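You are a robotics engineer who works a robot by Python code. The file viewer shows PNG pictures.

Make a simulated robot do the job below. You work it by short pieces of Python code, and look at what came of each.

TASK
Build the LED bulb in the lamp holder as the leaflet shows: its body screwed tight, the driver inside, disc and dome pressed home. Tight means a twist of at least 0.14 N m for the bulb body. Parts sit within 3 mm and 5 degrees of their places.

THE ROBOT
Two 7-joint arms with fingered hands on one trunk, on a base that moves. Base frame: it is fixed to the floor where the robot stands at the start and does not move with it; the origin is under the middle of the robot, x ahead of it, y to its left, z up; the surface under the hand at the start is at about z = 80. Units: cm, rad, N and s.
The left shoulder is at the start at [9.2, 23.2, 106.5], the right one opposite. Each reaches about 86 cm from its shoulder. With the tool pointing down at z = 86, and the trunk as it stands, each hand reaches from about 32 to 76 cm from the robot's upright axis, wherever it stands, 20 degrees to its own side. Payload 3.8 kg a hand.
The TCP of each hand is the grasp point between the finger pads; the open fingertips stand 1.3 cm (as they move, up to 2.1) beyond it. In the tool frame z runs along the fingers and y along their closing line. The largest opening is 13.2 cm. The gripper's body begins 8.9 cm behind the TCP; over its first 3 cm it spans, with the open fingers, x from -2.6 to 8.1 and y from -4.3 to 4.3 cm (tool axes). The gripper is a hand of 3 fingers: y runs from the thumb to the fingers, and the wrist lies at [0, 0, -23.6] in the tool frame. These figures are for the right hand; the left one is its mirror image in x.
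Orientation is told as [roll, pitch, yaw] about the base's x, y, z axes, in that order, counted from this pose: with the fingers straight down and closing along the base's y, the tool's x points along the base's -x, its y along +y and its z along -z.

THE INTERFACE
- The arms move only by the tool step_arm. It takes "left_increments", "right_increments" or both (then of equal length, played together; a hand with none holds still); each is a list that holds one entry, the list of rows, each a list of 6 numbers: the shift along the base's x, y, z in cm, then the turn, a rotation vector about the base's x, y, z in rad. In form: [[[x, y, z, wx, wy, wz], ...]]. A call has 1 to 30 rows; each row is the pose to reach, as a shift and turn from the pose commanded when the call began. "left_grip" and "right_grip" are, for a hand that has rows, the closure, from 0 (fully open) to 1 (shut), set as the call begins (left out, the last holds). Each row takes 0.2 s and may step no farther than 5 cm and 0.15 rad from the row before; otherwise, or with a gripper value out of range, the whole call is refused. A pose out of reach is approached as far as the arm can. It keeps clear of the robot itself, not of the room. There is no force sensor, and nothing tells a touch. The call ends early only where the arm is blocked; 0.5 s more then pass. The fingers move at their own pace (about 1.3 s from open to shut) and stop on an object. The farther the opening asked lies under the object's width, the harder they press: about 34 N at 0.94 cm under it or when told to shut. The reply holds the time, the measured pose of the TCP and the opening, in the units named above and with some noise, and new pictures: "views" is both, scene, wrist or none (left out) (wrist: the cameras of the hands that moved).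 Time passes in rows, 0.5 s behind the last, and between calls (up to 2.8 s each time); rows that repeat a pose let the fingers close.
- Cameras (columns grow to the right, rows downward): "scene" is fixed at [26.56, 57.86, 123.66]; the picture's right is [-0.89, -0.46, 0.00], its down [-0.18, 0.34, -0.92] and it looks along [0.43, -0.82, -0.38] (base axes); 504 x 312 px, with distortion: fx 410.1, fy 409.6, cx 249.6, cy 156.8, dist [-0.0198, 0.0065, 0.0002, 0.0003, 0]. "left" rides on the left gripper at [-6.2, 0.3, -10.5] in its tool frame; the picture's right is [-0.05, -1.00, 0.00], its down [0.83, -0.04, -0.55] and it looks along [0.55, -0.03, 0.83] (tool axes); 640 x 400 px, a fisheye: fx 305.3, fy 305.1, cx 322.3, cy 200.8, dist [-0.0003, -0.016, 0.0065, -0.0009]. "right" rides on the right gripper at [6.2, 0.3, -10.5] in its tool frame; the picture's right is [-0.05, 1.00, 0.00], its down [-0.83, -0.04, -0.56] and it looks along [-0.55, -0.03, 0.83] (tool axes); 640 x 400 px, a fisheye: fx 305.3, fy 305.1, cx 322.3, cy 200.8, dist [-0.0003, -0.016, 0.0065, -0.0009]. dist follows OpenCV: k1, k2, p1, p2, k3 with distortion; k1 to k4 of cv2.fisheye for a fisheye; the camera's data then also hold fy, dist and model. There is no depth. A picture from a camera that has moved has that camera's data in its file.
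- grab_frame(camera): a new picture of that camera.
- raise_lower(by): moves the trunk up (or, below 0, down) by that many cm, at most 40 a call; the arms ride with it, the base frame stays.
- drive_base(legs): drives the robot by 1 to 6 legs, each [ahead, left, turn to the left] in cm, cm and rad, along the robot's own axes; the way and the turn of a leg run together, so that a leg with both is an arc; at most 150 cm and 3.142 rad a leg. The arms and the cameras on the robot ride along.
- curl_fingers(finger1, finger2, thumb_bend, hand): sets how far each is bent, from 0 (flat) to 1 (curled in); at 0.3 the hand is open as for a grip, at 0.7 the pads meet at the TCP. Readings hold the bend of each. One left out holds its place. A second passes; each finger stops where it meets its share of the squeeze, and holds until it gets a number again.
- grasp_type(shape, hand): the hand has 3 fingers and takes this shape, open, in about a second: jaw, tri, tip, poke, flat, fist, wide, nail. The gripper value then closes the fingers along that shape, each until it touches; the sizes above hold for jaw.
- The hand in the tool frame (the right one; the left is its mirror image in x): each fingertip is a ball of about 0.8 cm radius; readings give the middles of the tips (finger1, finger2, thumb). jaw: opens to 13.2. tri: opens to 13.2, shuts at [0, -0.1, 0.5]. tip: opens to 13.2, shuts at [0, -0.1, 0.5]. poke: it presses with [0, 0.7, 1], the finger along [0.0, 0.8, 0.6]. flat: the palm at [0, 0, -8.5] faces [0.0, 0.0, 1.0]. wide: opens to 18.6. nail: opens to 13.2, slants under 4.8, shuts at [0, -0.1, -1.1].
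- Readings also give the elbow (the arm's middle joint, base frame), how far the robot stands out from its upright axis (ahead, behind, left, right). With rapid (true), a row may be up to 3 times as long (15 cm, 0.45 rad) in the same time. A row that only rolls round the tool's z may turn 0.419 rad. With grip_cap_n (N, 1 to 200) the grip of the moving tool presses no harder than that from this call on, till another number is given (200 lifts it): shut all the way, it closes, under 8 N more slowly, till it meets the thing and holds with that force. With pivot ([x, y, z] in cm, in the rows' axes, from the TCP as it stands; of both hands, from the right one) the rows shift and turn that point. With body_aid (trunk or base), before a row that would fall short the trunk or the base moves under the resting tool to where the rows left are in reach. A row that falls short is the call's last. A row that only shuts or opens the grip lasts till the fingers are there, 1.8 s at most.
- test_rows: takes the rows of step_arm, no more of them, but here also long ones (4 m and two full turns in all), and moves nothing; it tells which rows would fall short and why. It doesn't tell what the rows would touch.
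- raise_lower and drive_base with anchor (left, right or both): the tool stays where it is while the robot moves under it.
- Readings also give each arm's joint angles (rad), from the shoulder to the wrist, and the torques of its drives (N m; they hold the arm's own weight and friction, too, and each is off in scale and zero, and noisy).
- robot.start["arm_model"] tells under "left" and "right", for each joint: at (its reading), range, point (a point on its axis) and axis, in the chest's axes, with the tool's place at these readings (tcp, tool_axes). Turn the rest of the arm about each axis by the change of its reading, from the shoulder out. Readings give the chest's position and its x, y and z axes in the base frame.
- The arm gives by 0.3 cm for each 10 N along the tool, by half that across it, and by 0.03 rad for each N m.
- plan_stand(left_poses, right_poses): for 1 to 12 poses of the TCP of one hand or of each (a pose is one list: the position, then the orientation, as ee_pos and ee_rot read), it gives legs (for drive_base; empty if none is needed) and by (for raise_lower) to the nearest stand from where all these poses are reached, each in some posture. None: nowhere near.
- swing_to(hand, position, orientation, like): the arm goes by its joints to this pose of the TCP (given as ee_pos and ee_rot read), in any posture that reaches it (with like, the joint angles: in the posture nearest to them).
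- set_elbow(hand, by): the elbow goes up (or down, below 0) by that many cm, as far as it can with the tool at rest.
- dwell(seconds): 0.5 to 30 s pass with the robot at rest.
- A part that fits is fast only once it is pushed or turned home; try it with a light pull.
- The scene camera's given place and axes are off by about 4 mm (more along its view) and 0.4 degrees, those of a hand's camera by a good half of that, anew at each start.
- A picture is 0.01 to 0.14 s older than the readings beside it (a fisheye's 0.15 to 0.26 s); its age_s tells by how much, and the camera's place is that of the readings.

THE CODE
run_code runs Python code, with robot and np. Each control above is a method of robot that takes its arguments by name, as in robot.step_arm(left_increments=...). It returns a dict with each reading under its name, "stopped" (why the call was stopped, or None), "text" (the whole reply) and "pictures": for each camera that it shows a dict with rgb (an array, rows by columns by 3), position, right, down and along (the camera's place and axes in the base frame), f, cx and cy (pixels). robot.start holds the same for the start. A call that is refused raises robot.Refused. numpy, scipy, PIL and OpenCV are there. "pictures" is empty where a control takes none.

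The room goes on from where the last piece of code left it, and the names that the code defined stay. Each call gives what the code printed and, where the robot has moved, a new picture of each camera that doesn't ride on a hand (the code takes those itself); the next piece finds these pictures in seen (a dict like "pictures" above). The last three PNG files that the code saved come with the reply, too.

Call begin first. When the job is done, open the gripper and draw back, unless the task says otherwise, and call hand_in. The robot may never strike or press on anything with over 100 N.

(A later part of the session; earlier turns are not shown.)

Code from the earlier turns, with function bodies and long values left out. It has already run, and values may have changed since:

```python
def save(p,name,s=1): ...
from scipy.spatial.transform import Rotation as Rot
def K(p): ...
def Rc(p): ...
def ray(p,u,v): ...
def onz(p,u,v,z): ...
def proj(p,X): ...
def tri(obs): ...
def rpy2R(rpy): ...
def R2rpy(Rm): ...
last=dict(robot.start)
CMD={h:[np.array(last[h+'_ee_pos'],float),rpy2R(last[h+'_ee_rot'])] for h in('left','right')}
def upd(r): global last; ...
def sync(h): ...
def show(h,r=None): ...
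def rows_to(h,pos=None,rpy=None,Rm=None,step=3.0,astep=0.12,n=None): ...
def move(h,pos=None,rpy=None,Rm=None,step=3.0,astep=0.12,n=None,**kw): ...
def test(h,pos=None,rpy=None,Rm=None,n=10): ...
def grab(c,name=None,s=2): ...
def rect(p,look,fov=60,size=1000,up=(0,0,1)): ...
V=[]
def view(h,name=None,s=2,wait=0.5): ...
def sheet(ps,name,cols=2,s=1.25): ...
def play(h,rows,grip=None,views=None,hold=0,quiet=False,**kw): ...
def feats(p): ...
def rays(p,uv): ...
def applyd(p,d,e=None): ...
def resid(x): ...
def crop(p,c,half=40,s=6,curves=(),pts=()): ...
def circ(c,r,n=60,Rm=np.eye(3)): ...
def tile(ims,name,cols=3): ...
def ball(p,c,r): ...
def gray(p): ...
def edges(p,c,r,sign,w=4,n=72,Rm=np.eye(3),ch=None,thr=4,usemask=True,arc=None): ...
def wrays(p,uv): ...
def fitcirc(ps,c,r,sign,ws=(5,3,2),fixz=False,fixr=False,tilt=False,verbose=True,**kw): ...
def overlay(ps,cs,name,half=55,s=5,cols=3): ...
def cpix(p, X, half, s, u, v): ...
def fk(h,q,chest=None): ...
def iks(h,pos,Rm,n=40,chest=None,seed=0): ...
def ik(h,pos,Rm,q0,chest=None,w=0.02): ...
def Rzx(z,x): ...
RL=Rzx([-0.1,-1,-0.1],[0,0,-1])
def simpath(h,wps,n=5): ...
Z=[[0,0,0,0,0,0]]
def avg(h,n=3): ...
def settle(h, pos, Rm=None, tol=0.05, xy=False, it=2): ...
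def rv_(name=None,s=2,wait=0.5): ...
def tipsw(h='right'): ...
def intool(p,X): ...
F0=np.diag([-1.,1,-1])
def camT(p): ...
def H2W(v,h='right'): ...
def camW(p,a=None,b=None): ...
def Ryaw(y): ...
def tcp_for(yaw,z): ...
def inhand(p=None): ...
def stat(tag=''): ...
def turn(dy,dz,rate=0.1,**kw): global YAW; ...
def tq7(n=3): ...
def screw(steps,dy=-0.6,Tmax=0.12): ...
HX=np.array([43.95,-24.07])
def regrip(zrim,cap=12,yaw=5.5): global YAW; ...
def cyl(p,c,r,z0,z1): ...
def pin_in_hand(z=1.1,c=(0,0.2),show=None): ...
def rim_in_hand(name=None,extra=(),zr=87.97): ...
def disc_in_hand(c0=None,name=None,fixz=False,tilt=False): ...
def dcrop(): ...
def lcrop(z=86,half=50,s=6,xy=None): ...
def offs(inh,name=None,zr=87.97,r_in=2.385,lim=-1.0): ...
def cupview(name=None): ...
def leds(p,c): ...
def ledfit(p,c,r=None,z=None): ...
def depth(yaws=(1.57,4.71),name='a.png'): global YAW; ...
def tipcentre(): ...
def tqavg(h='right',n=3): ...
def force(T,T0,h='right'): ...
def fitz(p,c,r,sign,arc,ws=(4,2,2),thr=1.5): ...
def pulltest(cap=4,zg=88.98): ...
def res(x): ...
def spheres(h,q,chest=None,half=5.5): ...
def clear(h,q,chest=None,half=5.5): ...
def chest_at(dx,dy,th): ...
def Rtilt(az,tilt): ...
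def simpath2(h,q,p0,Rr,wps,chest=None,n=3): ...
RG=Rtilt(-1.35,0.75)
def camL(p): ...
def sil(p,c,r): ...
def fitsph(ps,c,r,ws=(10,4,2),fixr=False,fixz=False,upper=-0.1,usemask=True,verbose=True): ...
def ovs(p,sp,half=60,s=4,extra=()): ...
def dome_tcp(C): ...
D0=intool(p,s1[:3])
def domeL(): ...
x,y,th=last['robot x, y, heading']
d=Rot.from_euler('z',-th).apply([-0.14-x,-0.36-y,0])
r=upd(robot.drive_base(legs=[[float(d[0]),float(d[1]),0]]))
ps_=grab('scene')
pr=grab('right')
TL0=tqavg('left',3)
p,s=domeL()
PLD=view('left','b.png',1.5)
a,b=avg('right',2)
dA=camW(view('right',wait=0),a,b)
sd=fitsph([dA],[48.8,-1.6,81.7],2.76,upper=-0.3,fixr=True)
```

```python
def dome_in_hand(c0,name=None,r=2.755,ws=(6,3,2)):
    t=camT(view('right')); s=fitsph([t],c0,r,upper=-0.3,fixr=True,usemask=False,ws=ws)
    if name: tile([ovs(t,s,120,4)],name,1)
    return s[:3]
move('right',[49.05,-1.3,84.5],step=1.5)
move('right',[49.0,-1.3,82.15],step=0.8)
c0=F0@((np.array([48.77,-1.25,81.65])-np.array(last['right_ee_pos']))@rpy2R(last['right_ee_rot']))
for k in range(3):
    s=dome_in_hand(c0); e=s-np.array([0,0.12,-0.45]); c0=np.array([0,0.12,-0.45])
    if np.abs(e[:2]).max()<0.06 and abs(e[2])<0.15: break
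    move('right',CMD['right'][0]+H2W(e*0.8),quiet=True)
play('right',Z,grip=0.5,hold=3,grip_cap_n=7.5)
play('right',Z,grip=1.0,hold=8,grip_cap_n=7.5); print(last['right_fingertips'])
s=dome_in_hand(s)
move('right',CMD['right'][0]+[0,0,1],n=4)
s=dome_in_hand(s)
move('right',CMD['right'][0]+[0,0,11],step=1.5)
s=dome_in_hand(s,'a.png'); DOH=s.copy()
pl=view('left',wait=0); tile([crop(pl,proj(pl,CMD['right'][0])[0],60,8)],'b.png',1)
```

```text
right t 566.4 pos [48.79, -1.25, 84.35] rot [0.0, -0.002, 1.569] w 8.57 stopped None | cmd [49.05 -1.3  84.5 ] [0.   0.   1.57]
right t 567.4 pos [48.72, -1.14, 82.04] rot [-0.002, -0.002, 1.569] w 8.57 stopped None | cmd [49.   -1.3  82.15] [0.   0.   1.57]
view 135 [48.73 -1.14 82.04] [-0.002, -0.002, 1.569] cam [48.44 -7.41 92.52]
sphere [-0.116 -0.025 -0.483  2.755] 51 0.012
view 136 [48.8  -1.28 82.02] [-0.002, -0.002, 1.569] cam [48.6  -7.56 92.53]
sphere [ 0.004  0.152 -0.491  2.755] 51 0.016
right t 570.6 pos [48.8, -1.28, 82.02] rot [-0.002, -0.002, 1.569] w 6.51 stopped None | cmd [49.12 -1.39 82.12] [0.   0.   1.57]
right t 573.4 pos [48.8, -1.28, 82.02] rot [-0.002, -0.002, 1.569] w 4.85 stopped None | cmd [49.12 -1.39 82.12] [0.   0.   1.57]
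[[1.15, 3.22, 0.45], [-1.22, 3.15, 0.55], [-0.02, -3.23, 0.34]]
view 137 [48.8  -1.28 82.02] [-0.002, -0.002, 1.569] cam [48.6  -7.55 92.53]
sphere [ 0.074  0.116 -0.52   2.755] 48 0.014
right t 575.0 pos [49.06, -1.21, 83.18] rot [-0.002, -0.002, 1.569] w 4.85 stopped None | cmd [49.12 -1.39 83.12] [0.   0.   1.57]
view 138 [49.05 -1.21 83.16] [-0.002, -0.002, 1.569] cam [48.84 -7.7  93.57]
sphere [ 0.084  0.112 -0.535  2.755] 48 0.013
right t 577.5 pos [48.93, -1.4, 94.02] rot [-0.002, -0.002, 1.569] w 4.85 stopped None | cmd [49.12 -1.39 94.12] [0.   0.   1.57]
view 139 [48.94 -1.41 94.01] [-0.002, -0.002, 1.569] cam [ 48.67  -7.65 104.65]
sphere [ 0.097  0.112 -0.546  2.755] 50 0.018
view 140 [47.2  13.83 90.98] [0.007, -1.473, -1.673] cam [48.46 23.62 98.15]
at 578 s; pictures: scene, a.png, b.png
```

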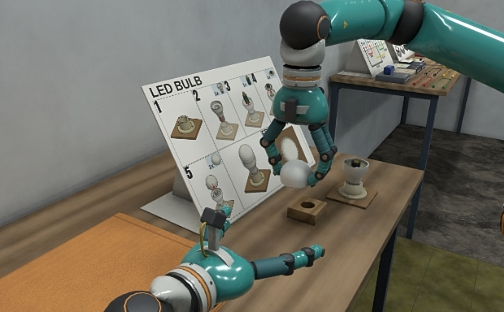

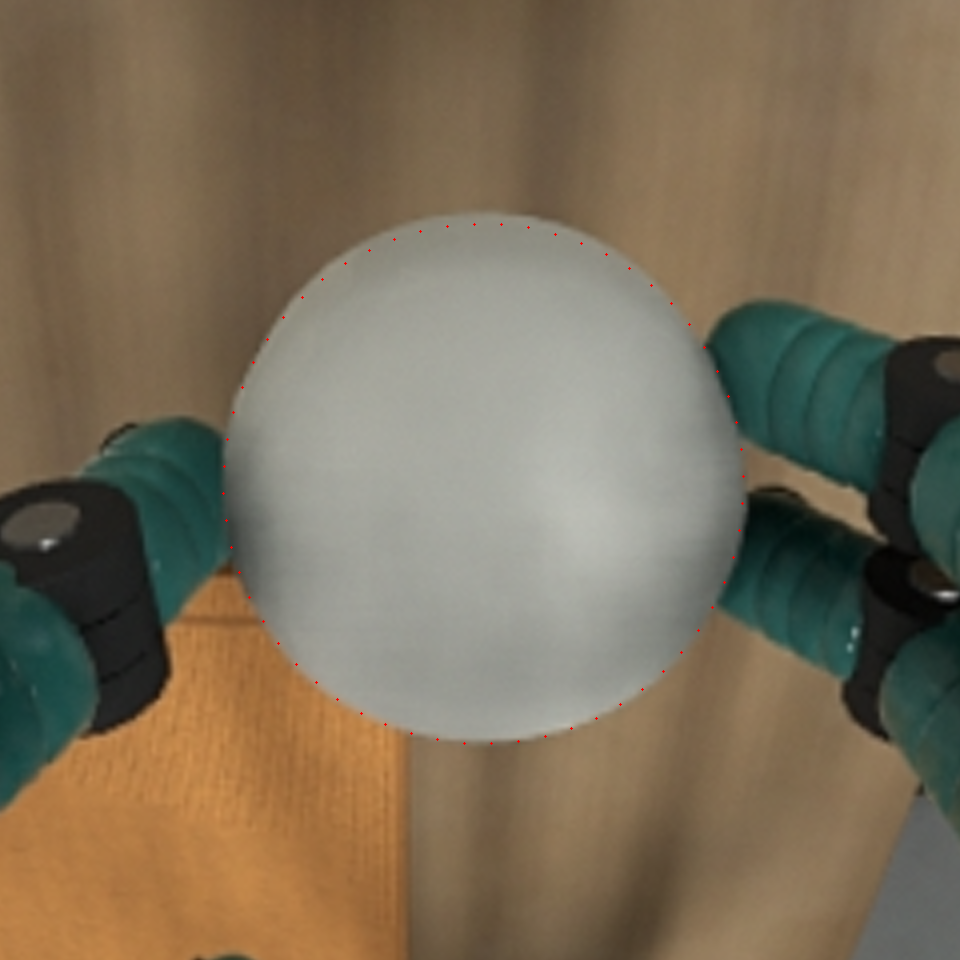

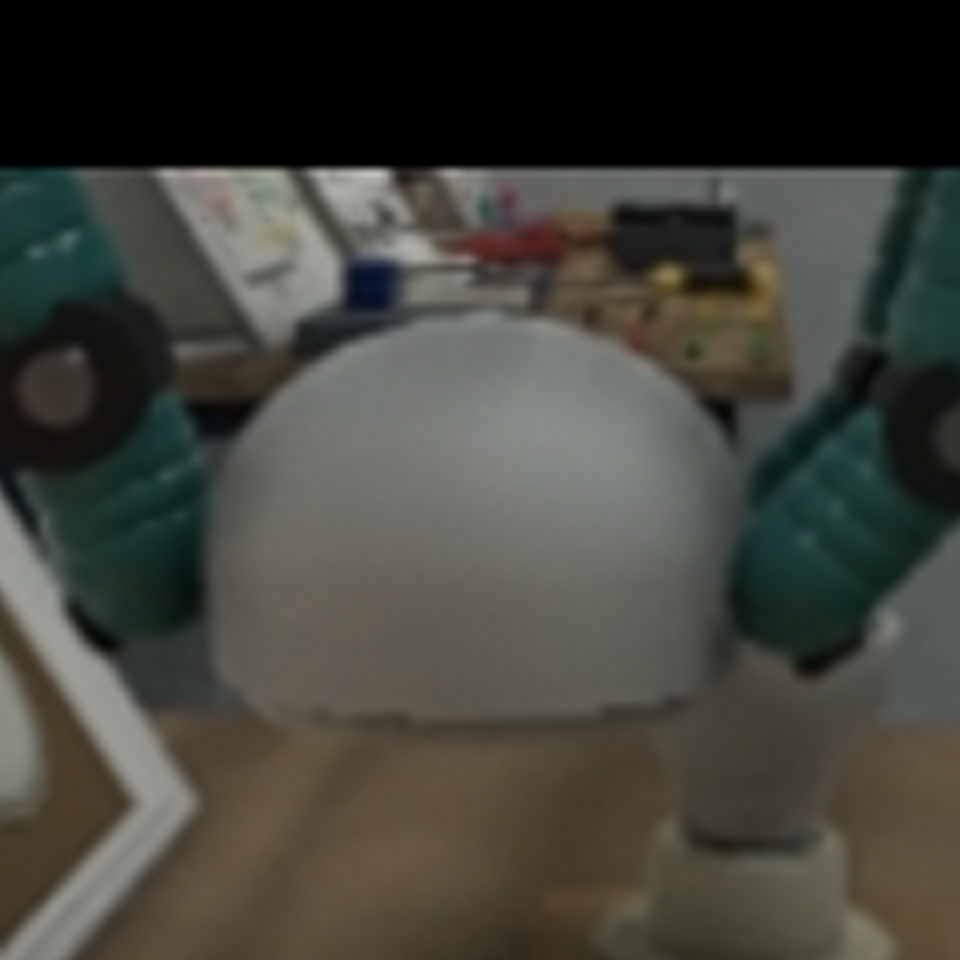

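```python
move('right',[44.1,-24.15,94],step=2)
move('left',[46.5,-5.5,91],Rm=RL,step=2.5); print(last['left_elbow'],clear('left',last['left_joint angles']))
move('right',[44.15,-24.17,91.2],step=0.8)
PLH=view('left')
ims=[];RV=[]
for yaw in [1.57,3.14,4.71,3.14]:
    R1=Ryaw(yaw); 
    move('right',np.r_[44.05,-24.1,91.2]-R1@F0@np.array([0.08,0.11,0]),Rm=R1,astep=0.14,quiet=True); avg('right',1)
    pl=view('left',wait=0); pr=view('right',wait=0); RV.append((yaw,pl,pr)); ims.append(crop(pl,proj(PLH,np.r_[HX,89.5])[0],45,8))
tile(ims,'a.png',2); sheet([r_[2] for r_ in RV[:2]],'b.png',2,1.25)
```

```text
right t 580.9 pos [43.77, -24.15, 94.02] rot [0.004, 0.0, 1.571] w 4.84 stopped None | cmd [ 44.1  -24.15  94.  ] [0.   0.   1.57]
left t 582.9 pos [46.69, -5.5, 91.17] rot [0.003, -1.473, -1.671] w 13.17 stopped None | cmd [46.5 -5.5 91. ] [ 0.    -1.472 -1.67 ]
[29.5, 38.66, 85.08] (np.float64(9.9), 'finger', np.float64(0.5), np.float64(33.5))
right t 584.2 pos [43.93, -23.84, 91.09] rot [0.004, 0.002, 1.569] w 4.84 stopped None | cmd [ 44.15 -24.17  91.2 ] [0.   0.   1.57]
view 141 [46.69 -5.51 91.17] [0.003, -1.472, -1.672] cam [47.99  4.2  98.31]
view 142 [46.69 -5.51 91.17] [0.003, -1.472, -1.672] cam [48.    4.2  98.31]
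view 143 [ 43.92 -24.    91.16] [0.004, 0.002, 1.569] cam [ 43.69 -30.36 101.56]
view 144 [46.69 -5.52 91.13] [0.003, -1.472, -1.67] cam [48.    4.19 98.28]
view 145 [ 43.88 -23.89  91.04] [0.002, 0.002, 3.139] cam [ 50.23 -24.28 101.59]
view 146 [46.7  -5.52 91.13] [0.006, -1.472, -1.675] cam [48.    4.19 98.28]
view 147 [ 43.73 -23.91  91.11] [0.002, 0.0, -1.572] cam [ 44.19 -17.72 101.5 ]
view 148 [46.71 -5.49 91.1 ] [0.004, -1.473, -1.671] cam [48.    4.19 98.28]
view 149 [ 43.91 -23.83  91.03] [0.0, 0.002, 3.139] cam [ 50.21 -24.27 101.58]
at 595 s; pictures: scene, a.png, b.png
```

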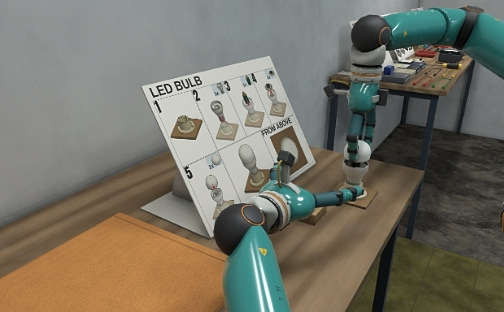

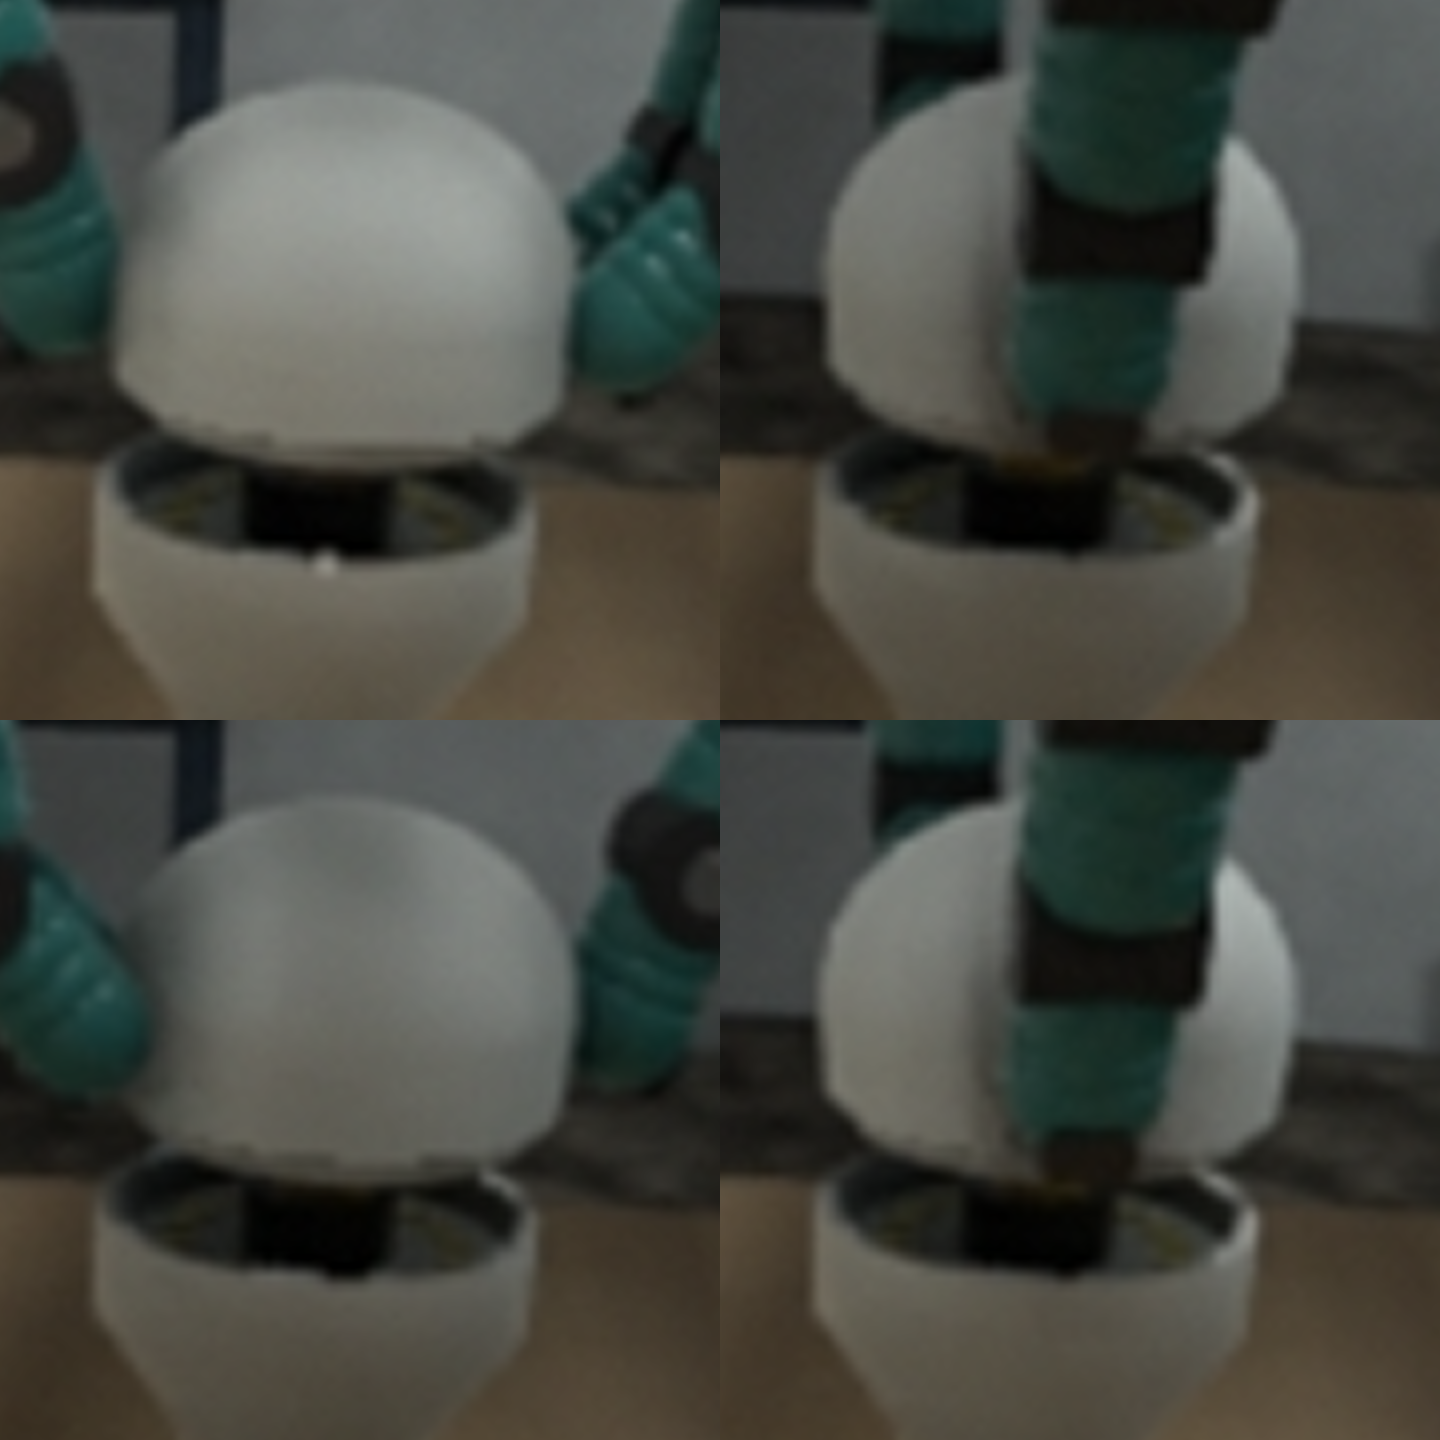

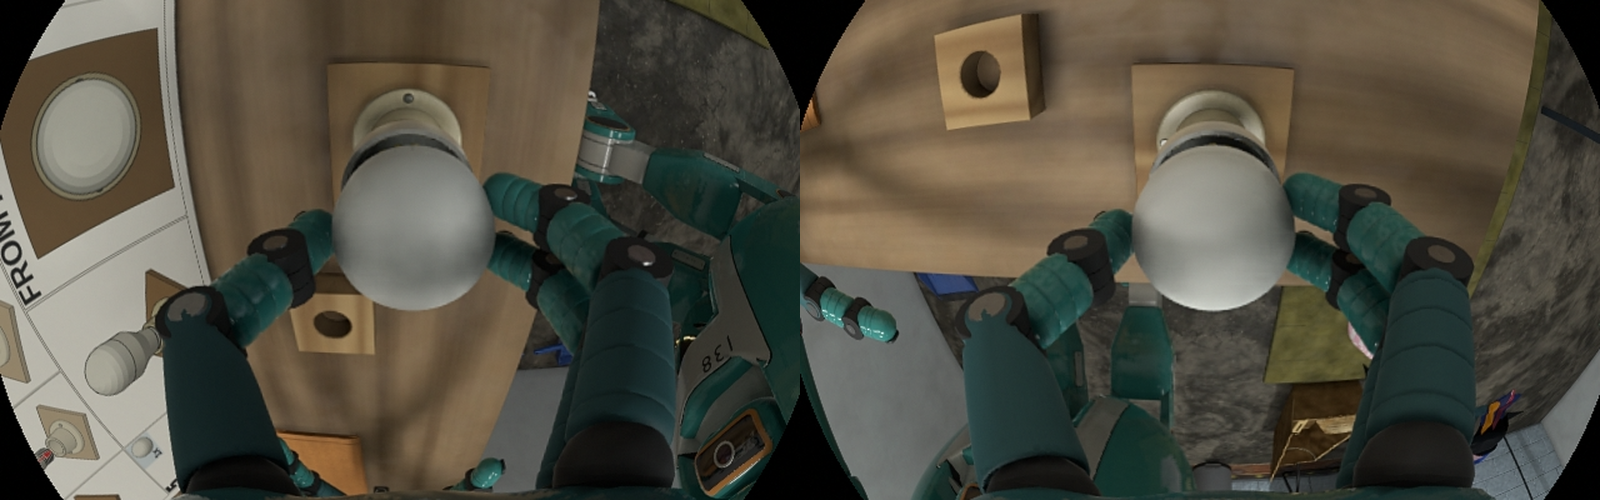

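```python
move('left',[46.5,-5,92.3],Rm=RL); print(last['left_elbow'],clear('left',last['left_joint angles'])); PLH=view('left')
move('right',[44.3,-24.3,91.2],Rm=Ryaw(1.57),astep=0.14)
move('right',CMD['right'][0]+[0,0,-0.6],n=3)
LIP=np.array([0.07,0.11,-2.0])
for k in range(5):
    e=offs(LIP,'a.png',r_in=2.4,lim=-1.5)
    if np.abs(e).max()<0.045: break
    move('right',CMD['right'][0]+np.r_[e*0.75,0],n=2,quiet=True)
tile([lcrop(89,45,10)],'b.png',1); stat()
```

```text
left t 596.0 pos [46.53, -4.89, 92.31] rot [0.005, -1.471, -1.672] w 13.17 stopped None | cmd [46.5 -5.  92.3] [ 0.    -1.472 -1.67 ]
[28.66, 39.2, 86.03] (np.float64(10.6), 'finger', np.float64(1.3), np.float64(33.1))
view 150 [46.56 -4.9  92.31] [0.005, -1.472, -1.673] cam [47.98  4.77 99.49]
right t 599.3 pos [44.09, -24.18, 91.14] rot [0.002, 0.003, 1.569] w 4.84 stopped None | cmd [ 44.3 -24.3  91.2] [0.   0.   1.57]
right t 600.2 pos [44.1, -24.2, 90.43] rot [0.001, 0.002, 1.571] w 4.84 stopped None | cmd [ 44.3 -24.3  90.6] [0.   0.   1.57]
view 151 [ 44.09 -24.21  90.44] [-0.001, 0.002, 1.571] cam [ 43.8  -30.3  100.98]
inner [ 44.089 -24.245] flange [ 43.966 -24.117] part [ 43.982 -24.144  88.44 ] rim-part [ 0.107 -0.101] flange-part [-0.016  0.027]
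view 152 [ 44.13 -24.28  90.65] [-0.001, 0.002, 1.571] cam [ 43.88 -30.51 101.07]
inner [ 44.175 -24.226] flange [ 43.993 -24.152] part [ 44.022 -24.214  88.65 ] rim-part [ 0.153 -0.012] flange-part [-0.029  0.062]
view 153 [ 44.24 -24.38  90.69] [-0.001, 0.002, 1.571] cam [ 44.11 -30.42 101.06]
inner [ 43.907 -24.18 ] flange [ 43.966 -24.205] part [ 44.132 -24.314  88.69 ] rim-part [-0.225  0.134] flange-part [-0.166  0.109]
view 154 [ 44.1  -24.15  90.56] [-0.001, 0.002, 1.571] cam [ 43.91 -30.51 100.96]
inner [ 44.095 -24.118] flange [ 43.918 -24.034] part [ 43.992 -24.084  88.56 ] rim-part [ 0.103 -0.034] flange-part [-0.074  0.05 ]
 cmd [ 44.25 -24.23  90.6 ] pos [44.1, -24.15, 90.56] rot [-0.001, 0.002, 1.571] w 4.84 tq [10.96, 1.52, 5.56, -0.93, -0.01, -0.02, -0.05]
at 604 s; pictures: scene, a.png, b.png
```

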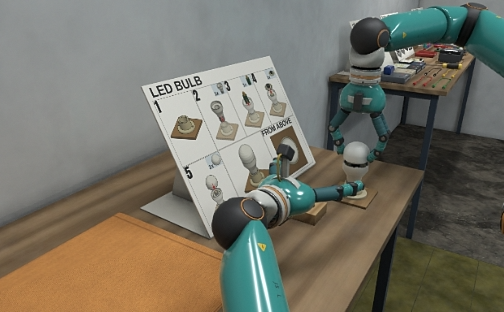

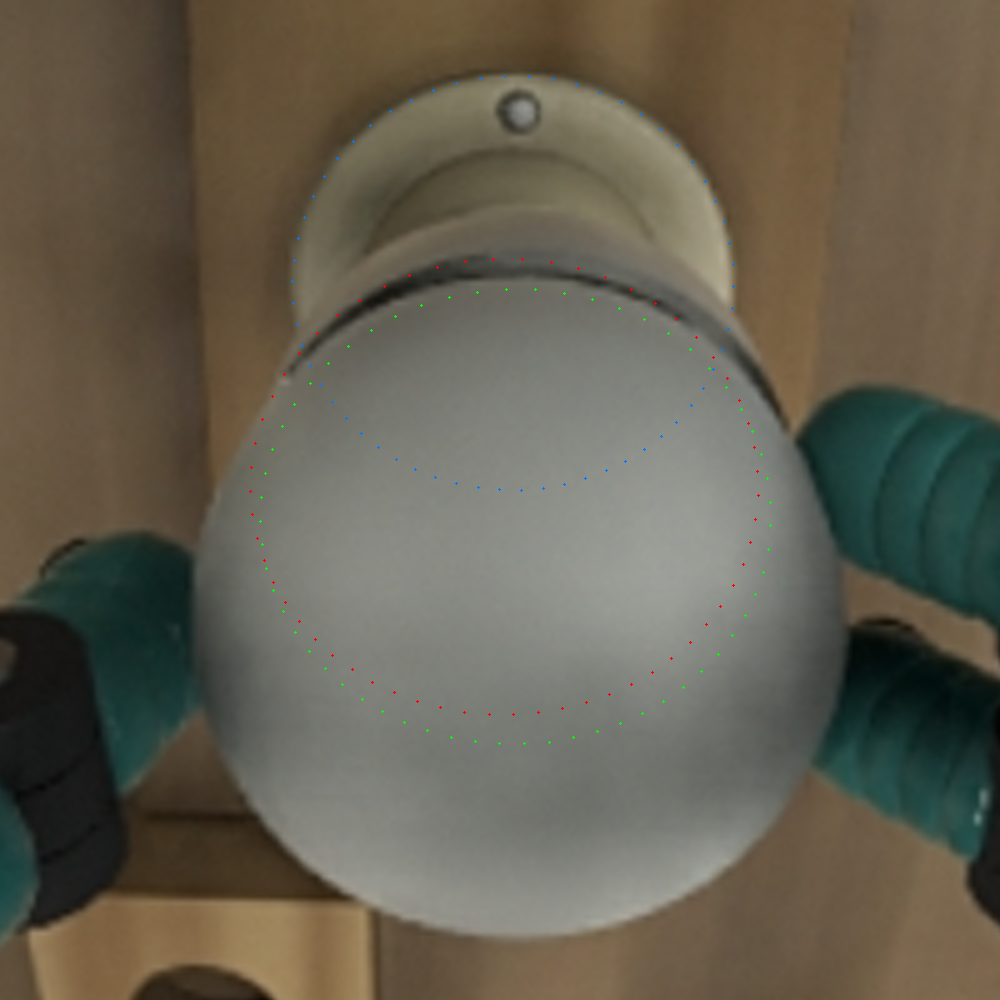

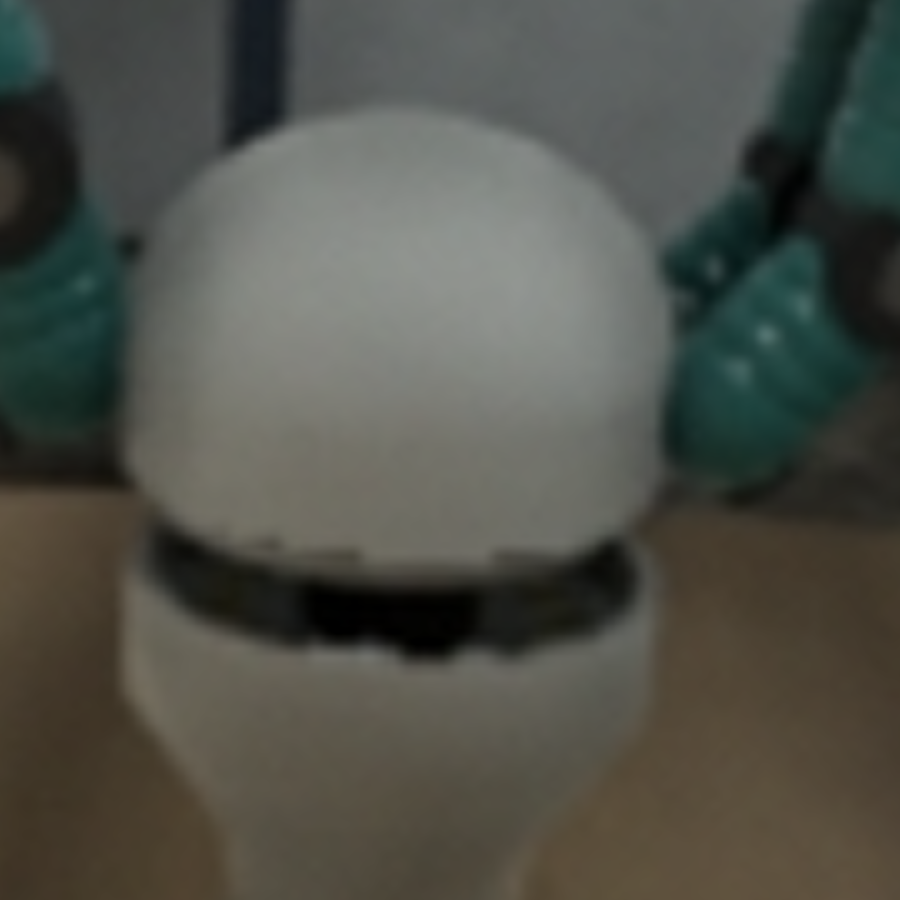

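```python
def offF(inh):
    p=view('right',wait=0); c=camW(p); xt=p['eeR'][:,0]; c0=np.array([44.0,-24.1,81.16])
    f=fitcirc([c],c0,3.038,-1,ws=(5,3,2),usemask=False,fixr=True,fixz=True,arc=lambda X:(X-c0)@xt>0.8,verbose=False)
    return f[:2]+[-0.01,0.02]-(p['ee']+p['eeR']@F0@inh)[:2]
T0=tqavg(n=3); ims=[]; e=np.array([-0.06,0.06])
for k in range(9):
    move('right',CMD['right'][0]+np.r_[e*0.6,-0.2],n=2,quiet=True); Fo=force(tqavg(n=2),T0)
    e=offF(LIP); s=fitsph([camT(V[-1])],DOH,2.755,upper=-0.3,fixr=True,usemask=False,ws=(4,2),verbose=False)
    print('cmd',CMD['right'][0].round(2),last['right_ee_pos'],'F',Fo.round(1),'off',e.round(2),'inhand',s[:3].round(2))
    ims.append(lcrop(88.8,38,7))
    if last['right_ee_pos'][2]<90.05: e=e*0
    if Fo[2]<-6: break
tile(ims,'a.png',3)
```

```text
view 155 [ 44.24 -24.15  90.34] [-0.001, 0.002, 1.571] cam [ 43.89 -30.36 101.04]
cmd [ 44.22 -24.2   90.4 ] [44.24, -24.15, 90.34] F [0.  0.  0.1] off [-0.04  0.  ] inhand [ 0.08  0.1  -0.51]
view 156 [ 44.06 -24.11  90.18] [-0.001, 0.002, 1.571] cam [ 43.72 -30.39 100.74]
cmd [ 44.19 -24.2   90.2 ] [44.06, -24.11, 90.18] F [ 0.2  0.  -0.1] off [ 0.05 -0.05] inhand [ 0.07  0.1  -0.51]
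view 157 [ 44.11 -24.25  90.02] [-0.001, 0.002, 1.571] cam [ 43.88 -30.41 100.55]
cmd [ 44.22 -24.23  90.  ] [44.11, -24.25, 90.02] F [-0.1  0.   0.2] off [-0.    0.04] inhand [ 0.07  0.1  -0.5 ]
view 158 [ 44.14 -24.1   89.78] [-0.001, 0.002, 1.571] cam [ 43.81 -30.36 100.32]
cmd [ 44.22 -24.23  89.8 ] [44.14, -24.1, 89.78] F [-0.4  1.6 -1.8] off [-0.06 -0.07] inhand [ 0.06  0.09 -0.48]
view 159 [ 44.06 -24.05  89.67] [0.001, 0.002, 1.571] cam [ 43.83 -30.3  100.14]
cmd [ 44.22 -24.23  89.6 ] [44.06, -24.05, 89.67] F [ 0.1  0.2 -0.1] off [-0.04 -0.04] inhand [ 0.08  0.1  -0.48]
view 160 [ 44.14 -24.05  89.5 ] [0.001, 0.004, 1.571] cam [ 44.01 -30.27  99.96]
cmd [ 44.22 -24.23  89.4 ] [44.14, -24.05, 89.5] F [ 1.   2.4 -1.9] off [-0.04 -0.08] inhand [ 0.04  0.11 -0.44]
view 161 [ 44.02 -24.16  89.43] [-0.001, 0.002, 1.571] cam [ 43.75 -30.44  99.78]
cmd [ 44.22 -24.23  89.2 ] [44.02, -24.16, 89.43] F [ 1.   1.7 -4. ] off [-0.   -0.05] inhand [ 0.04  0.1  -0.37]
view 162 [ 44.07 -24.12  89.32] [-0.001, 0.002, 1.571] cam [ 43.83 -30.25  99.78]
cmd [ 44.22 -24.23  89.  ] [44.07, -24.12, 89.32] F [ 1.1  1.3 -6.2] off [-0.01 -0.06] inhand [ 0.03  0.1  -0.28]
at 619 s; pictures: scene, a.png
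```

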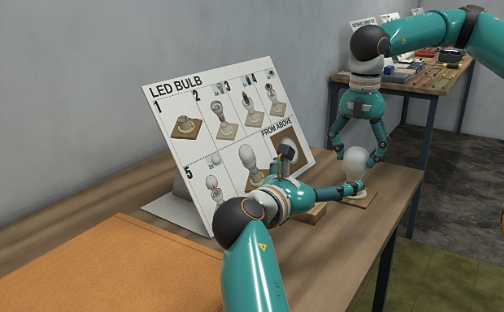

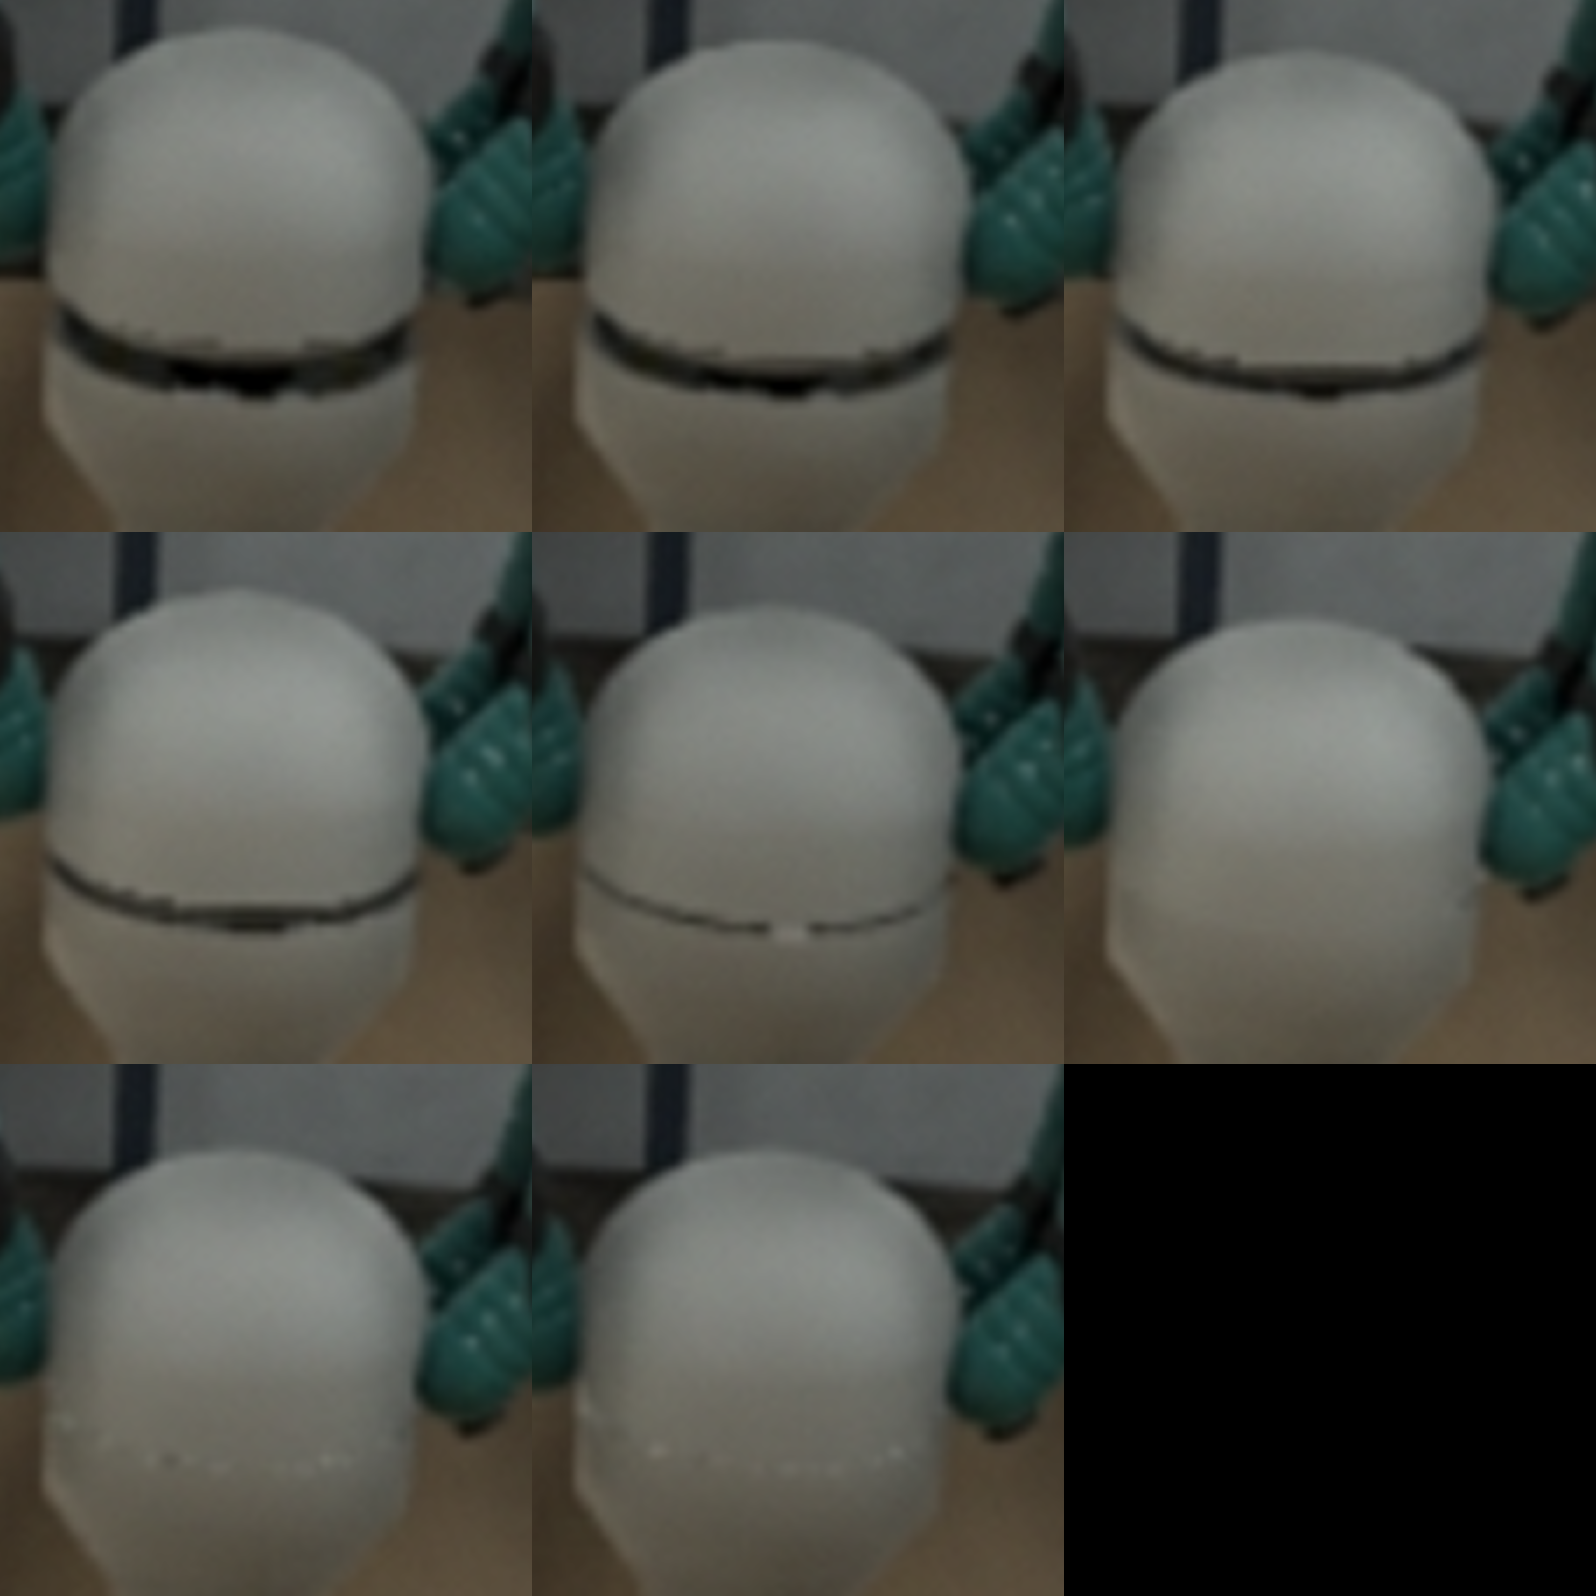

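```python
import inspect
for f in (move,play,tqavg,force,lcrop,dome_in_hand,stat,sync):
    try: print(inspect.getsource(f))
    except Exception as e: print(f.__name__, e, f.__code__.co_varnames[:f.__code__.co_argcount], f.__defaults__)
print(CMD['right'])
stat()
T=tqavg(n=2); print(force(T,T0))
im=lcrop(88.8,38,7)
print(type(im))
```

```text
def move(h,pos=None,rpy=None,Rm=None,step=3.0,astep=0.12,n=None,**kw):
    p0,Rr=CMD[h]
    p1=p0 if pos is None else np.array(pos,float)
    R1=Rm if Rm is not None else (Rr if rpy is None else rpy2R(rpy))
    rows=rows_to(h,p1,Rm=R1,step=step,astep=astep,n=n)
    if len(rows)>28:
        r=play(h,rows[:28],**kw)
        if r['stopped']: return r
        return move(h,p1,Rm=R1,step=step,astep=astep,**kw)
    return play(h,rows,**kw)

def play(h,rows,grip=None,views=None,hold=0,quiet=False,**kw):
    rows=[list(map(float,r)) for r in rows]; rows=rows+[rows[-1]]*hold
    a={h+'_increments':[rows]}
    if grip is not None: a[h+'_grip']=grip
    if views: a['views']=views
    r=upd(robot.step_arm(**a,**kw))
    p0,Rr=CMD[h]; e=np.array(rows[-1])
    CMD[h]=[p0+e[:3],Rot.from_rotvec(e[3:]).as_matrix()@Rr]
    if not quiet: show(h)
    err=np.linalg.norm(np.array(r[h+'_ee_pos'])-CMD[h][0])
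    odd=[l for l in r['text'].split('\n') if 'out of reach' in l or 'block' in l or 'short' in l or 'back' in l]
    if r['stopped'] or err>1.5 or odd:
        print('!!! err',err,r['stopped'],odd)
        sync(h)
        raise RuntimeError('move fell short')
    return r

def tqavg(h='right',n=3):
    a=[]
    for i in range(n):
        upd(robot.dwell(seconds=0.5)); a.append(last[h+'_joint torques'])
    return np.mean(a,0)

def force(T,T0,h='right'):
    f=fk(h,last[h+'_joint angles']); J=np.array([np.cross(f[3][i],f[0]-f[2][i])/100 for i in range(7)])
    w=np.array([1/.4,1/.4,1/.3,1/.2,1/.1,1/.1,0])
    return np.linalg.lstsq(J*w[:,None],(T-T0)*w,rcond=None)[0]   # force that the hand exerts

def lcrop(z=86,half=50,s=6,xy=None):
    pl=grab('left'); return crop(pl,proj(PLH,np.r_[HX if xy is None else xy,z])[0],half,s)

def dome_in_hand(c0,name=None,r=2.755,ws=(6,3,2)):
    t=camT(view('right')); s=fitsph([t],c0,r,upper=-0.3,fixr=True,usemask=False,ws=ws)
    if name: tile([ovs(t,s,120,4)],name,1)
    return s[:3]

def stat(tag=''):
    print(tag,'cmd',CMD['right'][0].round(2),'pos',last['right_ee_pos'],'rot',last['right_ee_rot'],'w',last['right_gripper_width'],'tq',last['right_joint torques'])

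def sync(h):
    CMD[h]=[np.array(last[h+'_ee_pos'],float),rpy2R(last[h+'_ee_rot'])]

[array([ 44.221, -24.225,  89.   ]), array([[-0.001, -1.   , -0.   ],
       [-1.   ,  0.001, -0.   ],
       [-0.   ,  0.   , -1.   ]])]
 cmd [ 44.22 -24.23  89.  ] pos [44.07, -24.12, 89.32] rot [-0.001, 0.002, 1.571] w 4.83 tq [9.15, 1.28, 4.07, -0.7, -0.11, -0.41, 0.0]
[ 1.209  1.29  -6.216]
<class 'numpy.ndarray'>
at 620 s; pictures: scene
```

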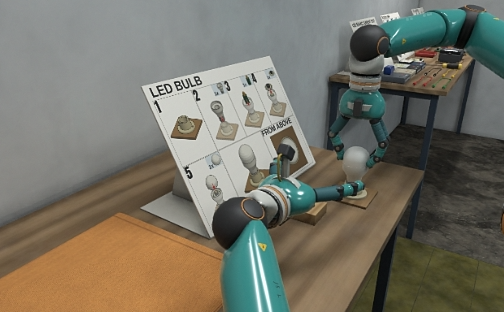

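```python
ims_d=[lcrop(88.8,45,5)]
move('right',(44.22,-24.2,89.25),n=2,hold=1)
play('right',[Z],grip=0.33,hold=3)
ims_d.append(lcrop(88.8,45,5))
move('right',(44.3,-24.15,95.0),step=1.5,hold=1)
ims_d.append(lcrop(88.8,45,5))
tile(ims_d,'dome_rel.png',3)
view('right','r.png')
```

```text
right t 620.8 pos [44.06, -24.12, 89.34] rot [-0.001, 0.002, 1.571] w 4.83 stopped None | cmd [ 44.22 -24.2   89.25] [0.   0.   1.57]
Traceback (most recent call last):
  File "code97", line 3, in <module>
    play('right',[Z],grip=0.33,hold=3)
    ~~~~^^^^^^^^^^^^^^^^^^^^^^^^^^^^^^
  File "code9", line 4, in play
    rows=[list(map(float,r)) for r in rows]; rows=rows+[rows[-1]]*hold
          ~~~~^^^^^^^^^^^^^^
TypeError: float() argument must be a string or a real number, not 'list'
at 621 s; pictures: scene
```

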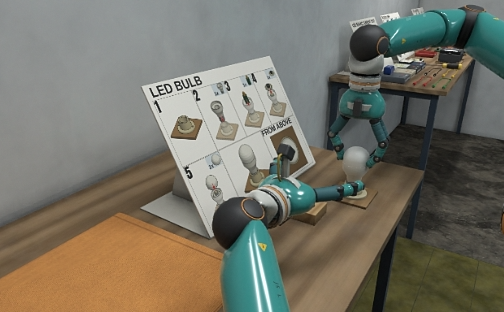

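```python
print(Z)
play('right',Z,grip=0.33,hold=3)
ims_d.append(lcrop(88.8,45,5))
move('right',(44.3,-24.15,95.0),step=1.5,hold=1)
ims_d.append(lcrop(88.8,45,5))
tile(ims_d,'dome_rel.png',3)
_=view('right','r.png')
```

```text
[[0, 0, 0, 0, 0, 0]]
right t 623.0 pos [44.1, -24.18, 89.1] rot [-0.001, 0.002, 1.571] w 8.63 stopped None | cmd [ 44.22 -24.2   89.25] [0.   0.   1.57]
right t 624.3 pos [44.28, -24.01, 95.02] rot [-0.001, 0.002, 1.572] w 8.63 stopped None | cmd [ 44.3  -24.15  95.  ] [0.   0.   1.57]
view 163 [ 44.28 -24.04  94.97] [-0.001, 0.002, 1.571] cam [ 44.08 -30.11 105.45]
at 625 s; pictures: scene, dome_rel.png, r.png
```

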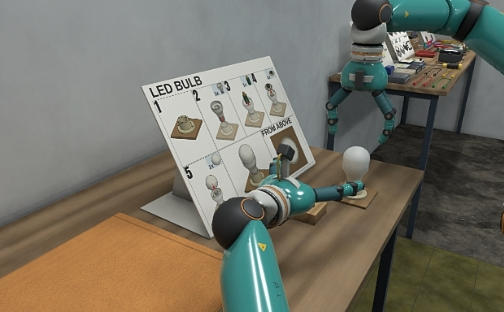

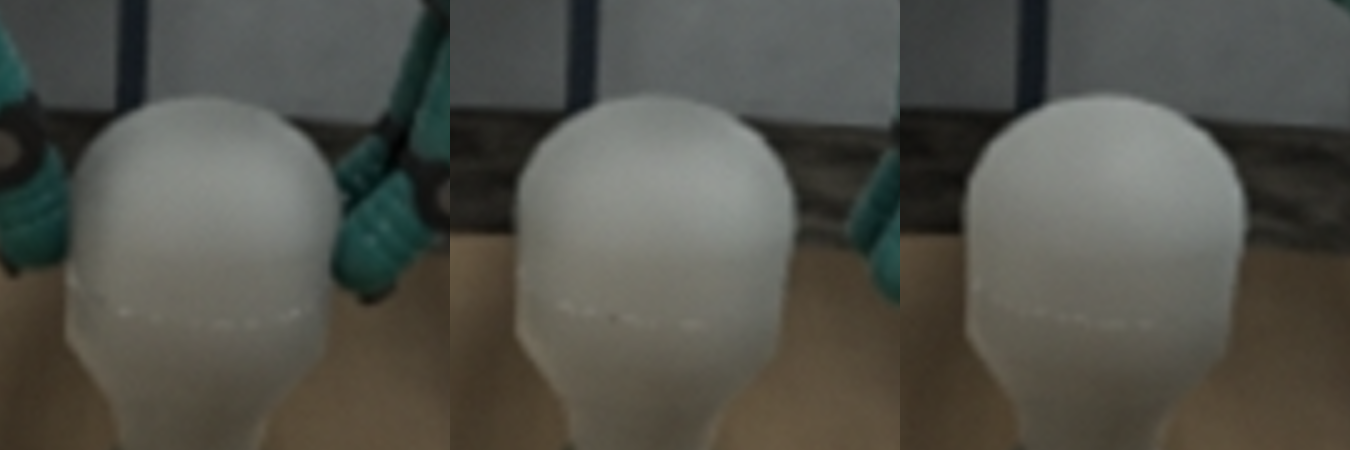

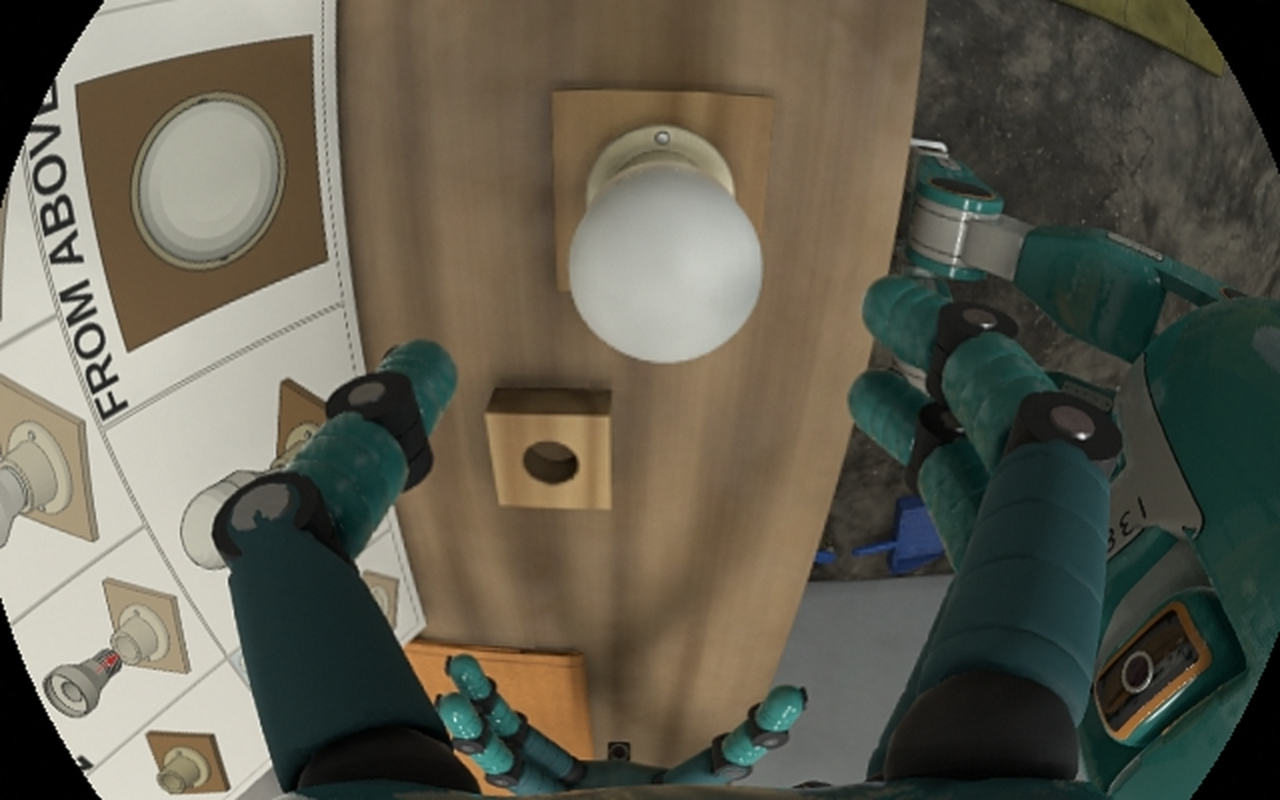

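```python
play('right',Z,grip=0.95,hold=4,grip_cap_n=20)
print([ (k,last[k]) for k in last if 'right' in k and ('tip' in k or 'finger' in k)])
move('right',(44.36,-24.15,93.9),step=0.6,hold=2)
T0=tqavg(n=3)
stat()
tile([lcrop(90.5,55,6)],'pre.png',1)
_=view('right','r.png')
```

```text
right t 627.4 pos [44.28, -24.04, 94.97] rot [-0.001, 0.002, 1.571] w 0.71 stopped None | cmd [ 44.3  -24.15  95.  ] [0.   0.   1.57]
[('right_fingertips', [[1.23, 1.11, 0.47], [-1.16, 1.09, 0.42], [0.01, -1.25, 0.47]])]
right t 628.3 pos [44.25, -24.01, 94.0] rot [0.001, 0.002, 1.571] w 0.71 stopped None | cmd [ 44.36 -24.15  93.9 ] [0.   0.   1.57]
 cmd [ 44.36 -24.15  93.9 ] pos [44.25, -24.02, 94.01] rot [-0.001, 0.002, 1.571] w 0.71 tq [10.97, 0.78, 5.52, -1.45, 0.0, -0.01, -0.03]
view 164 [ 44.25 -24.01  94.01] [-0.001, 0.002, 1.571] cam [ 44.02 -30.37 104.49]
at 630 s; pictures: scene, pre.png, r.png
```

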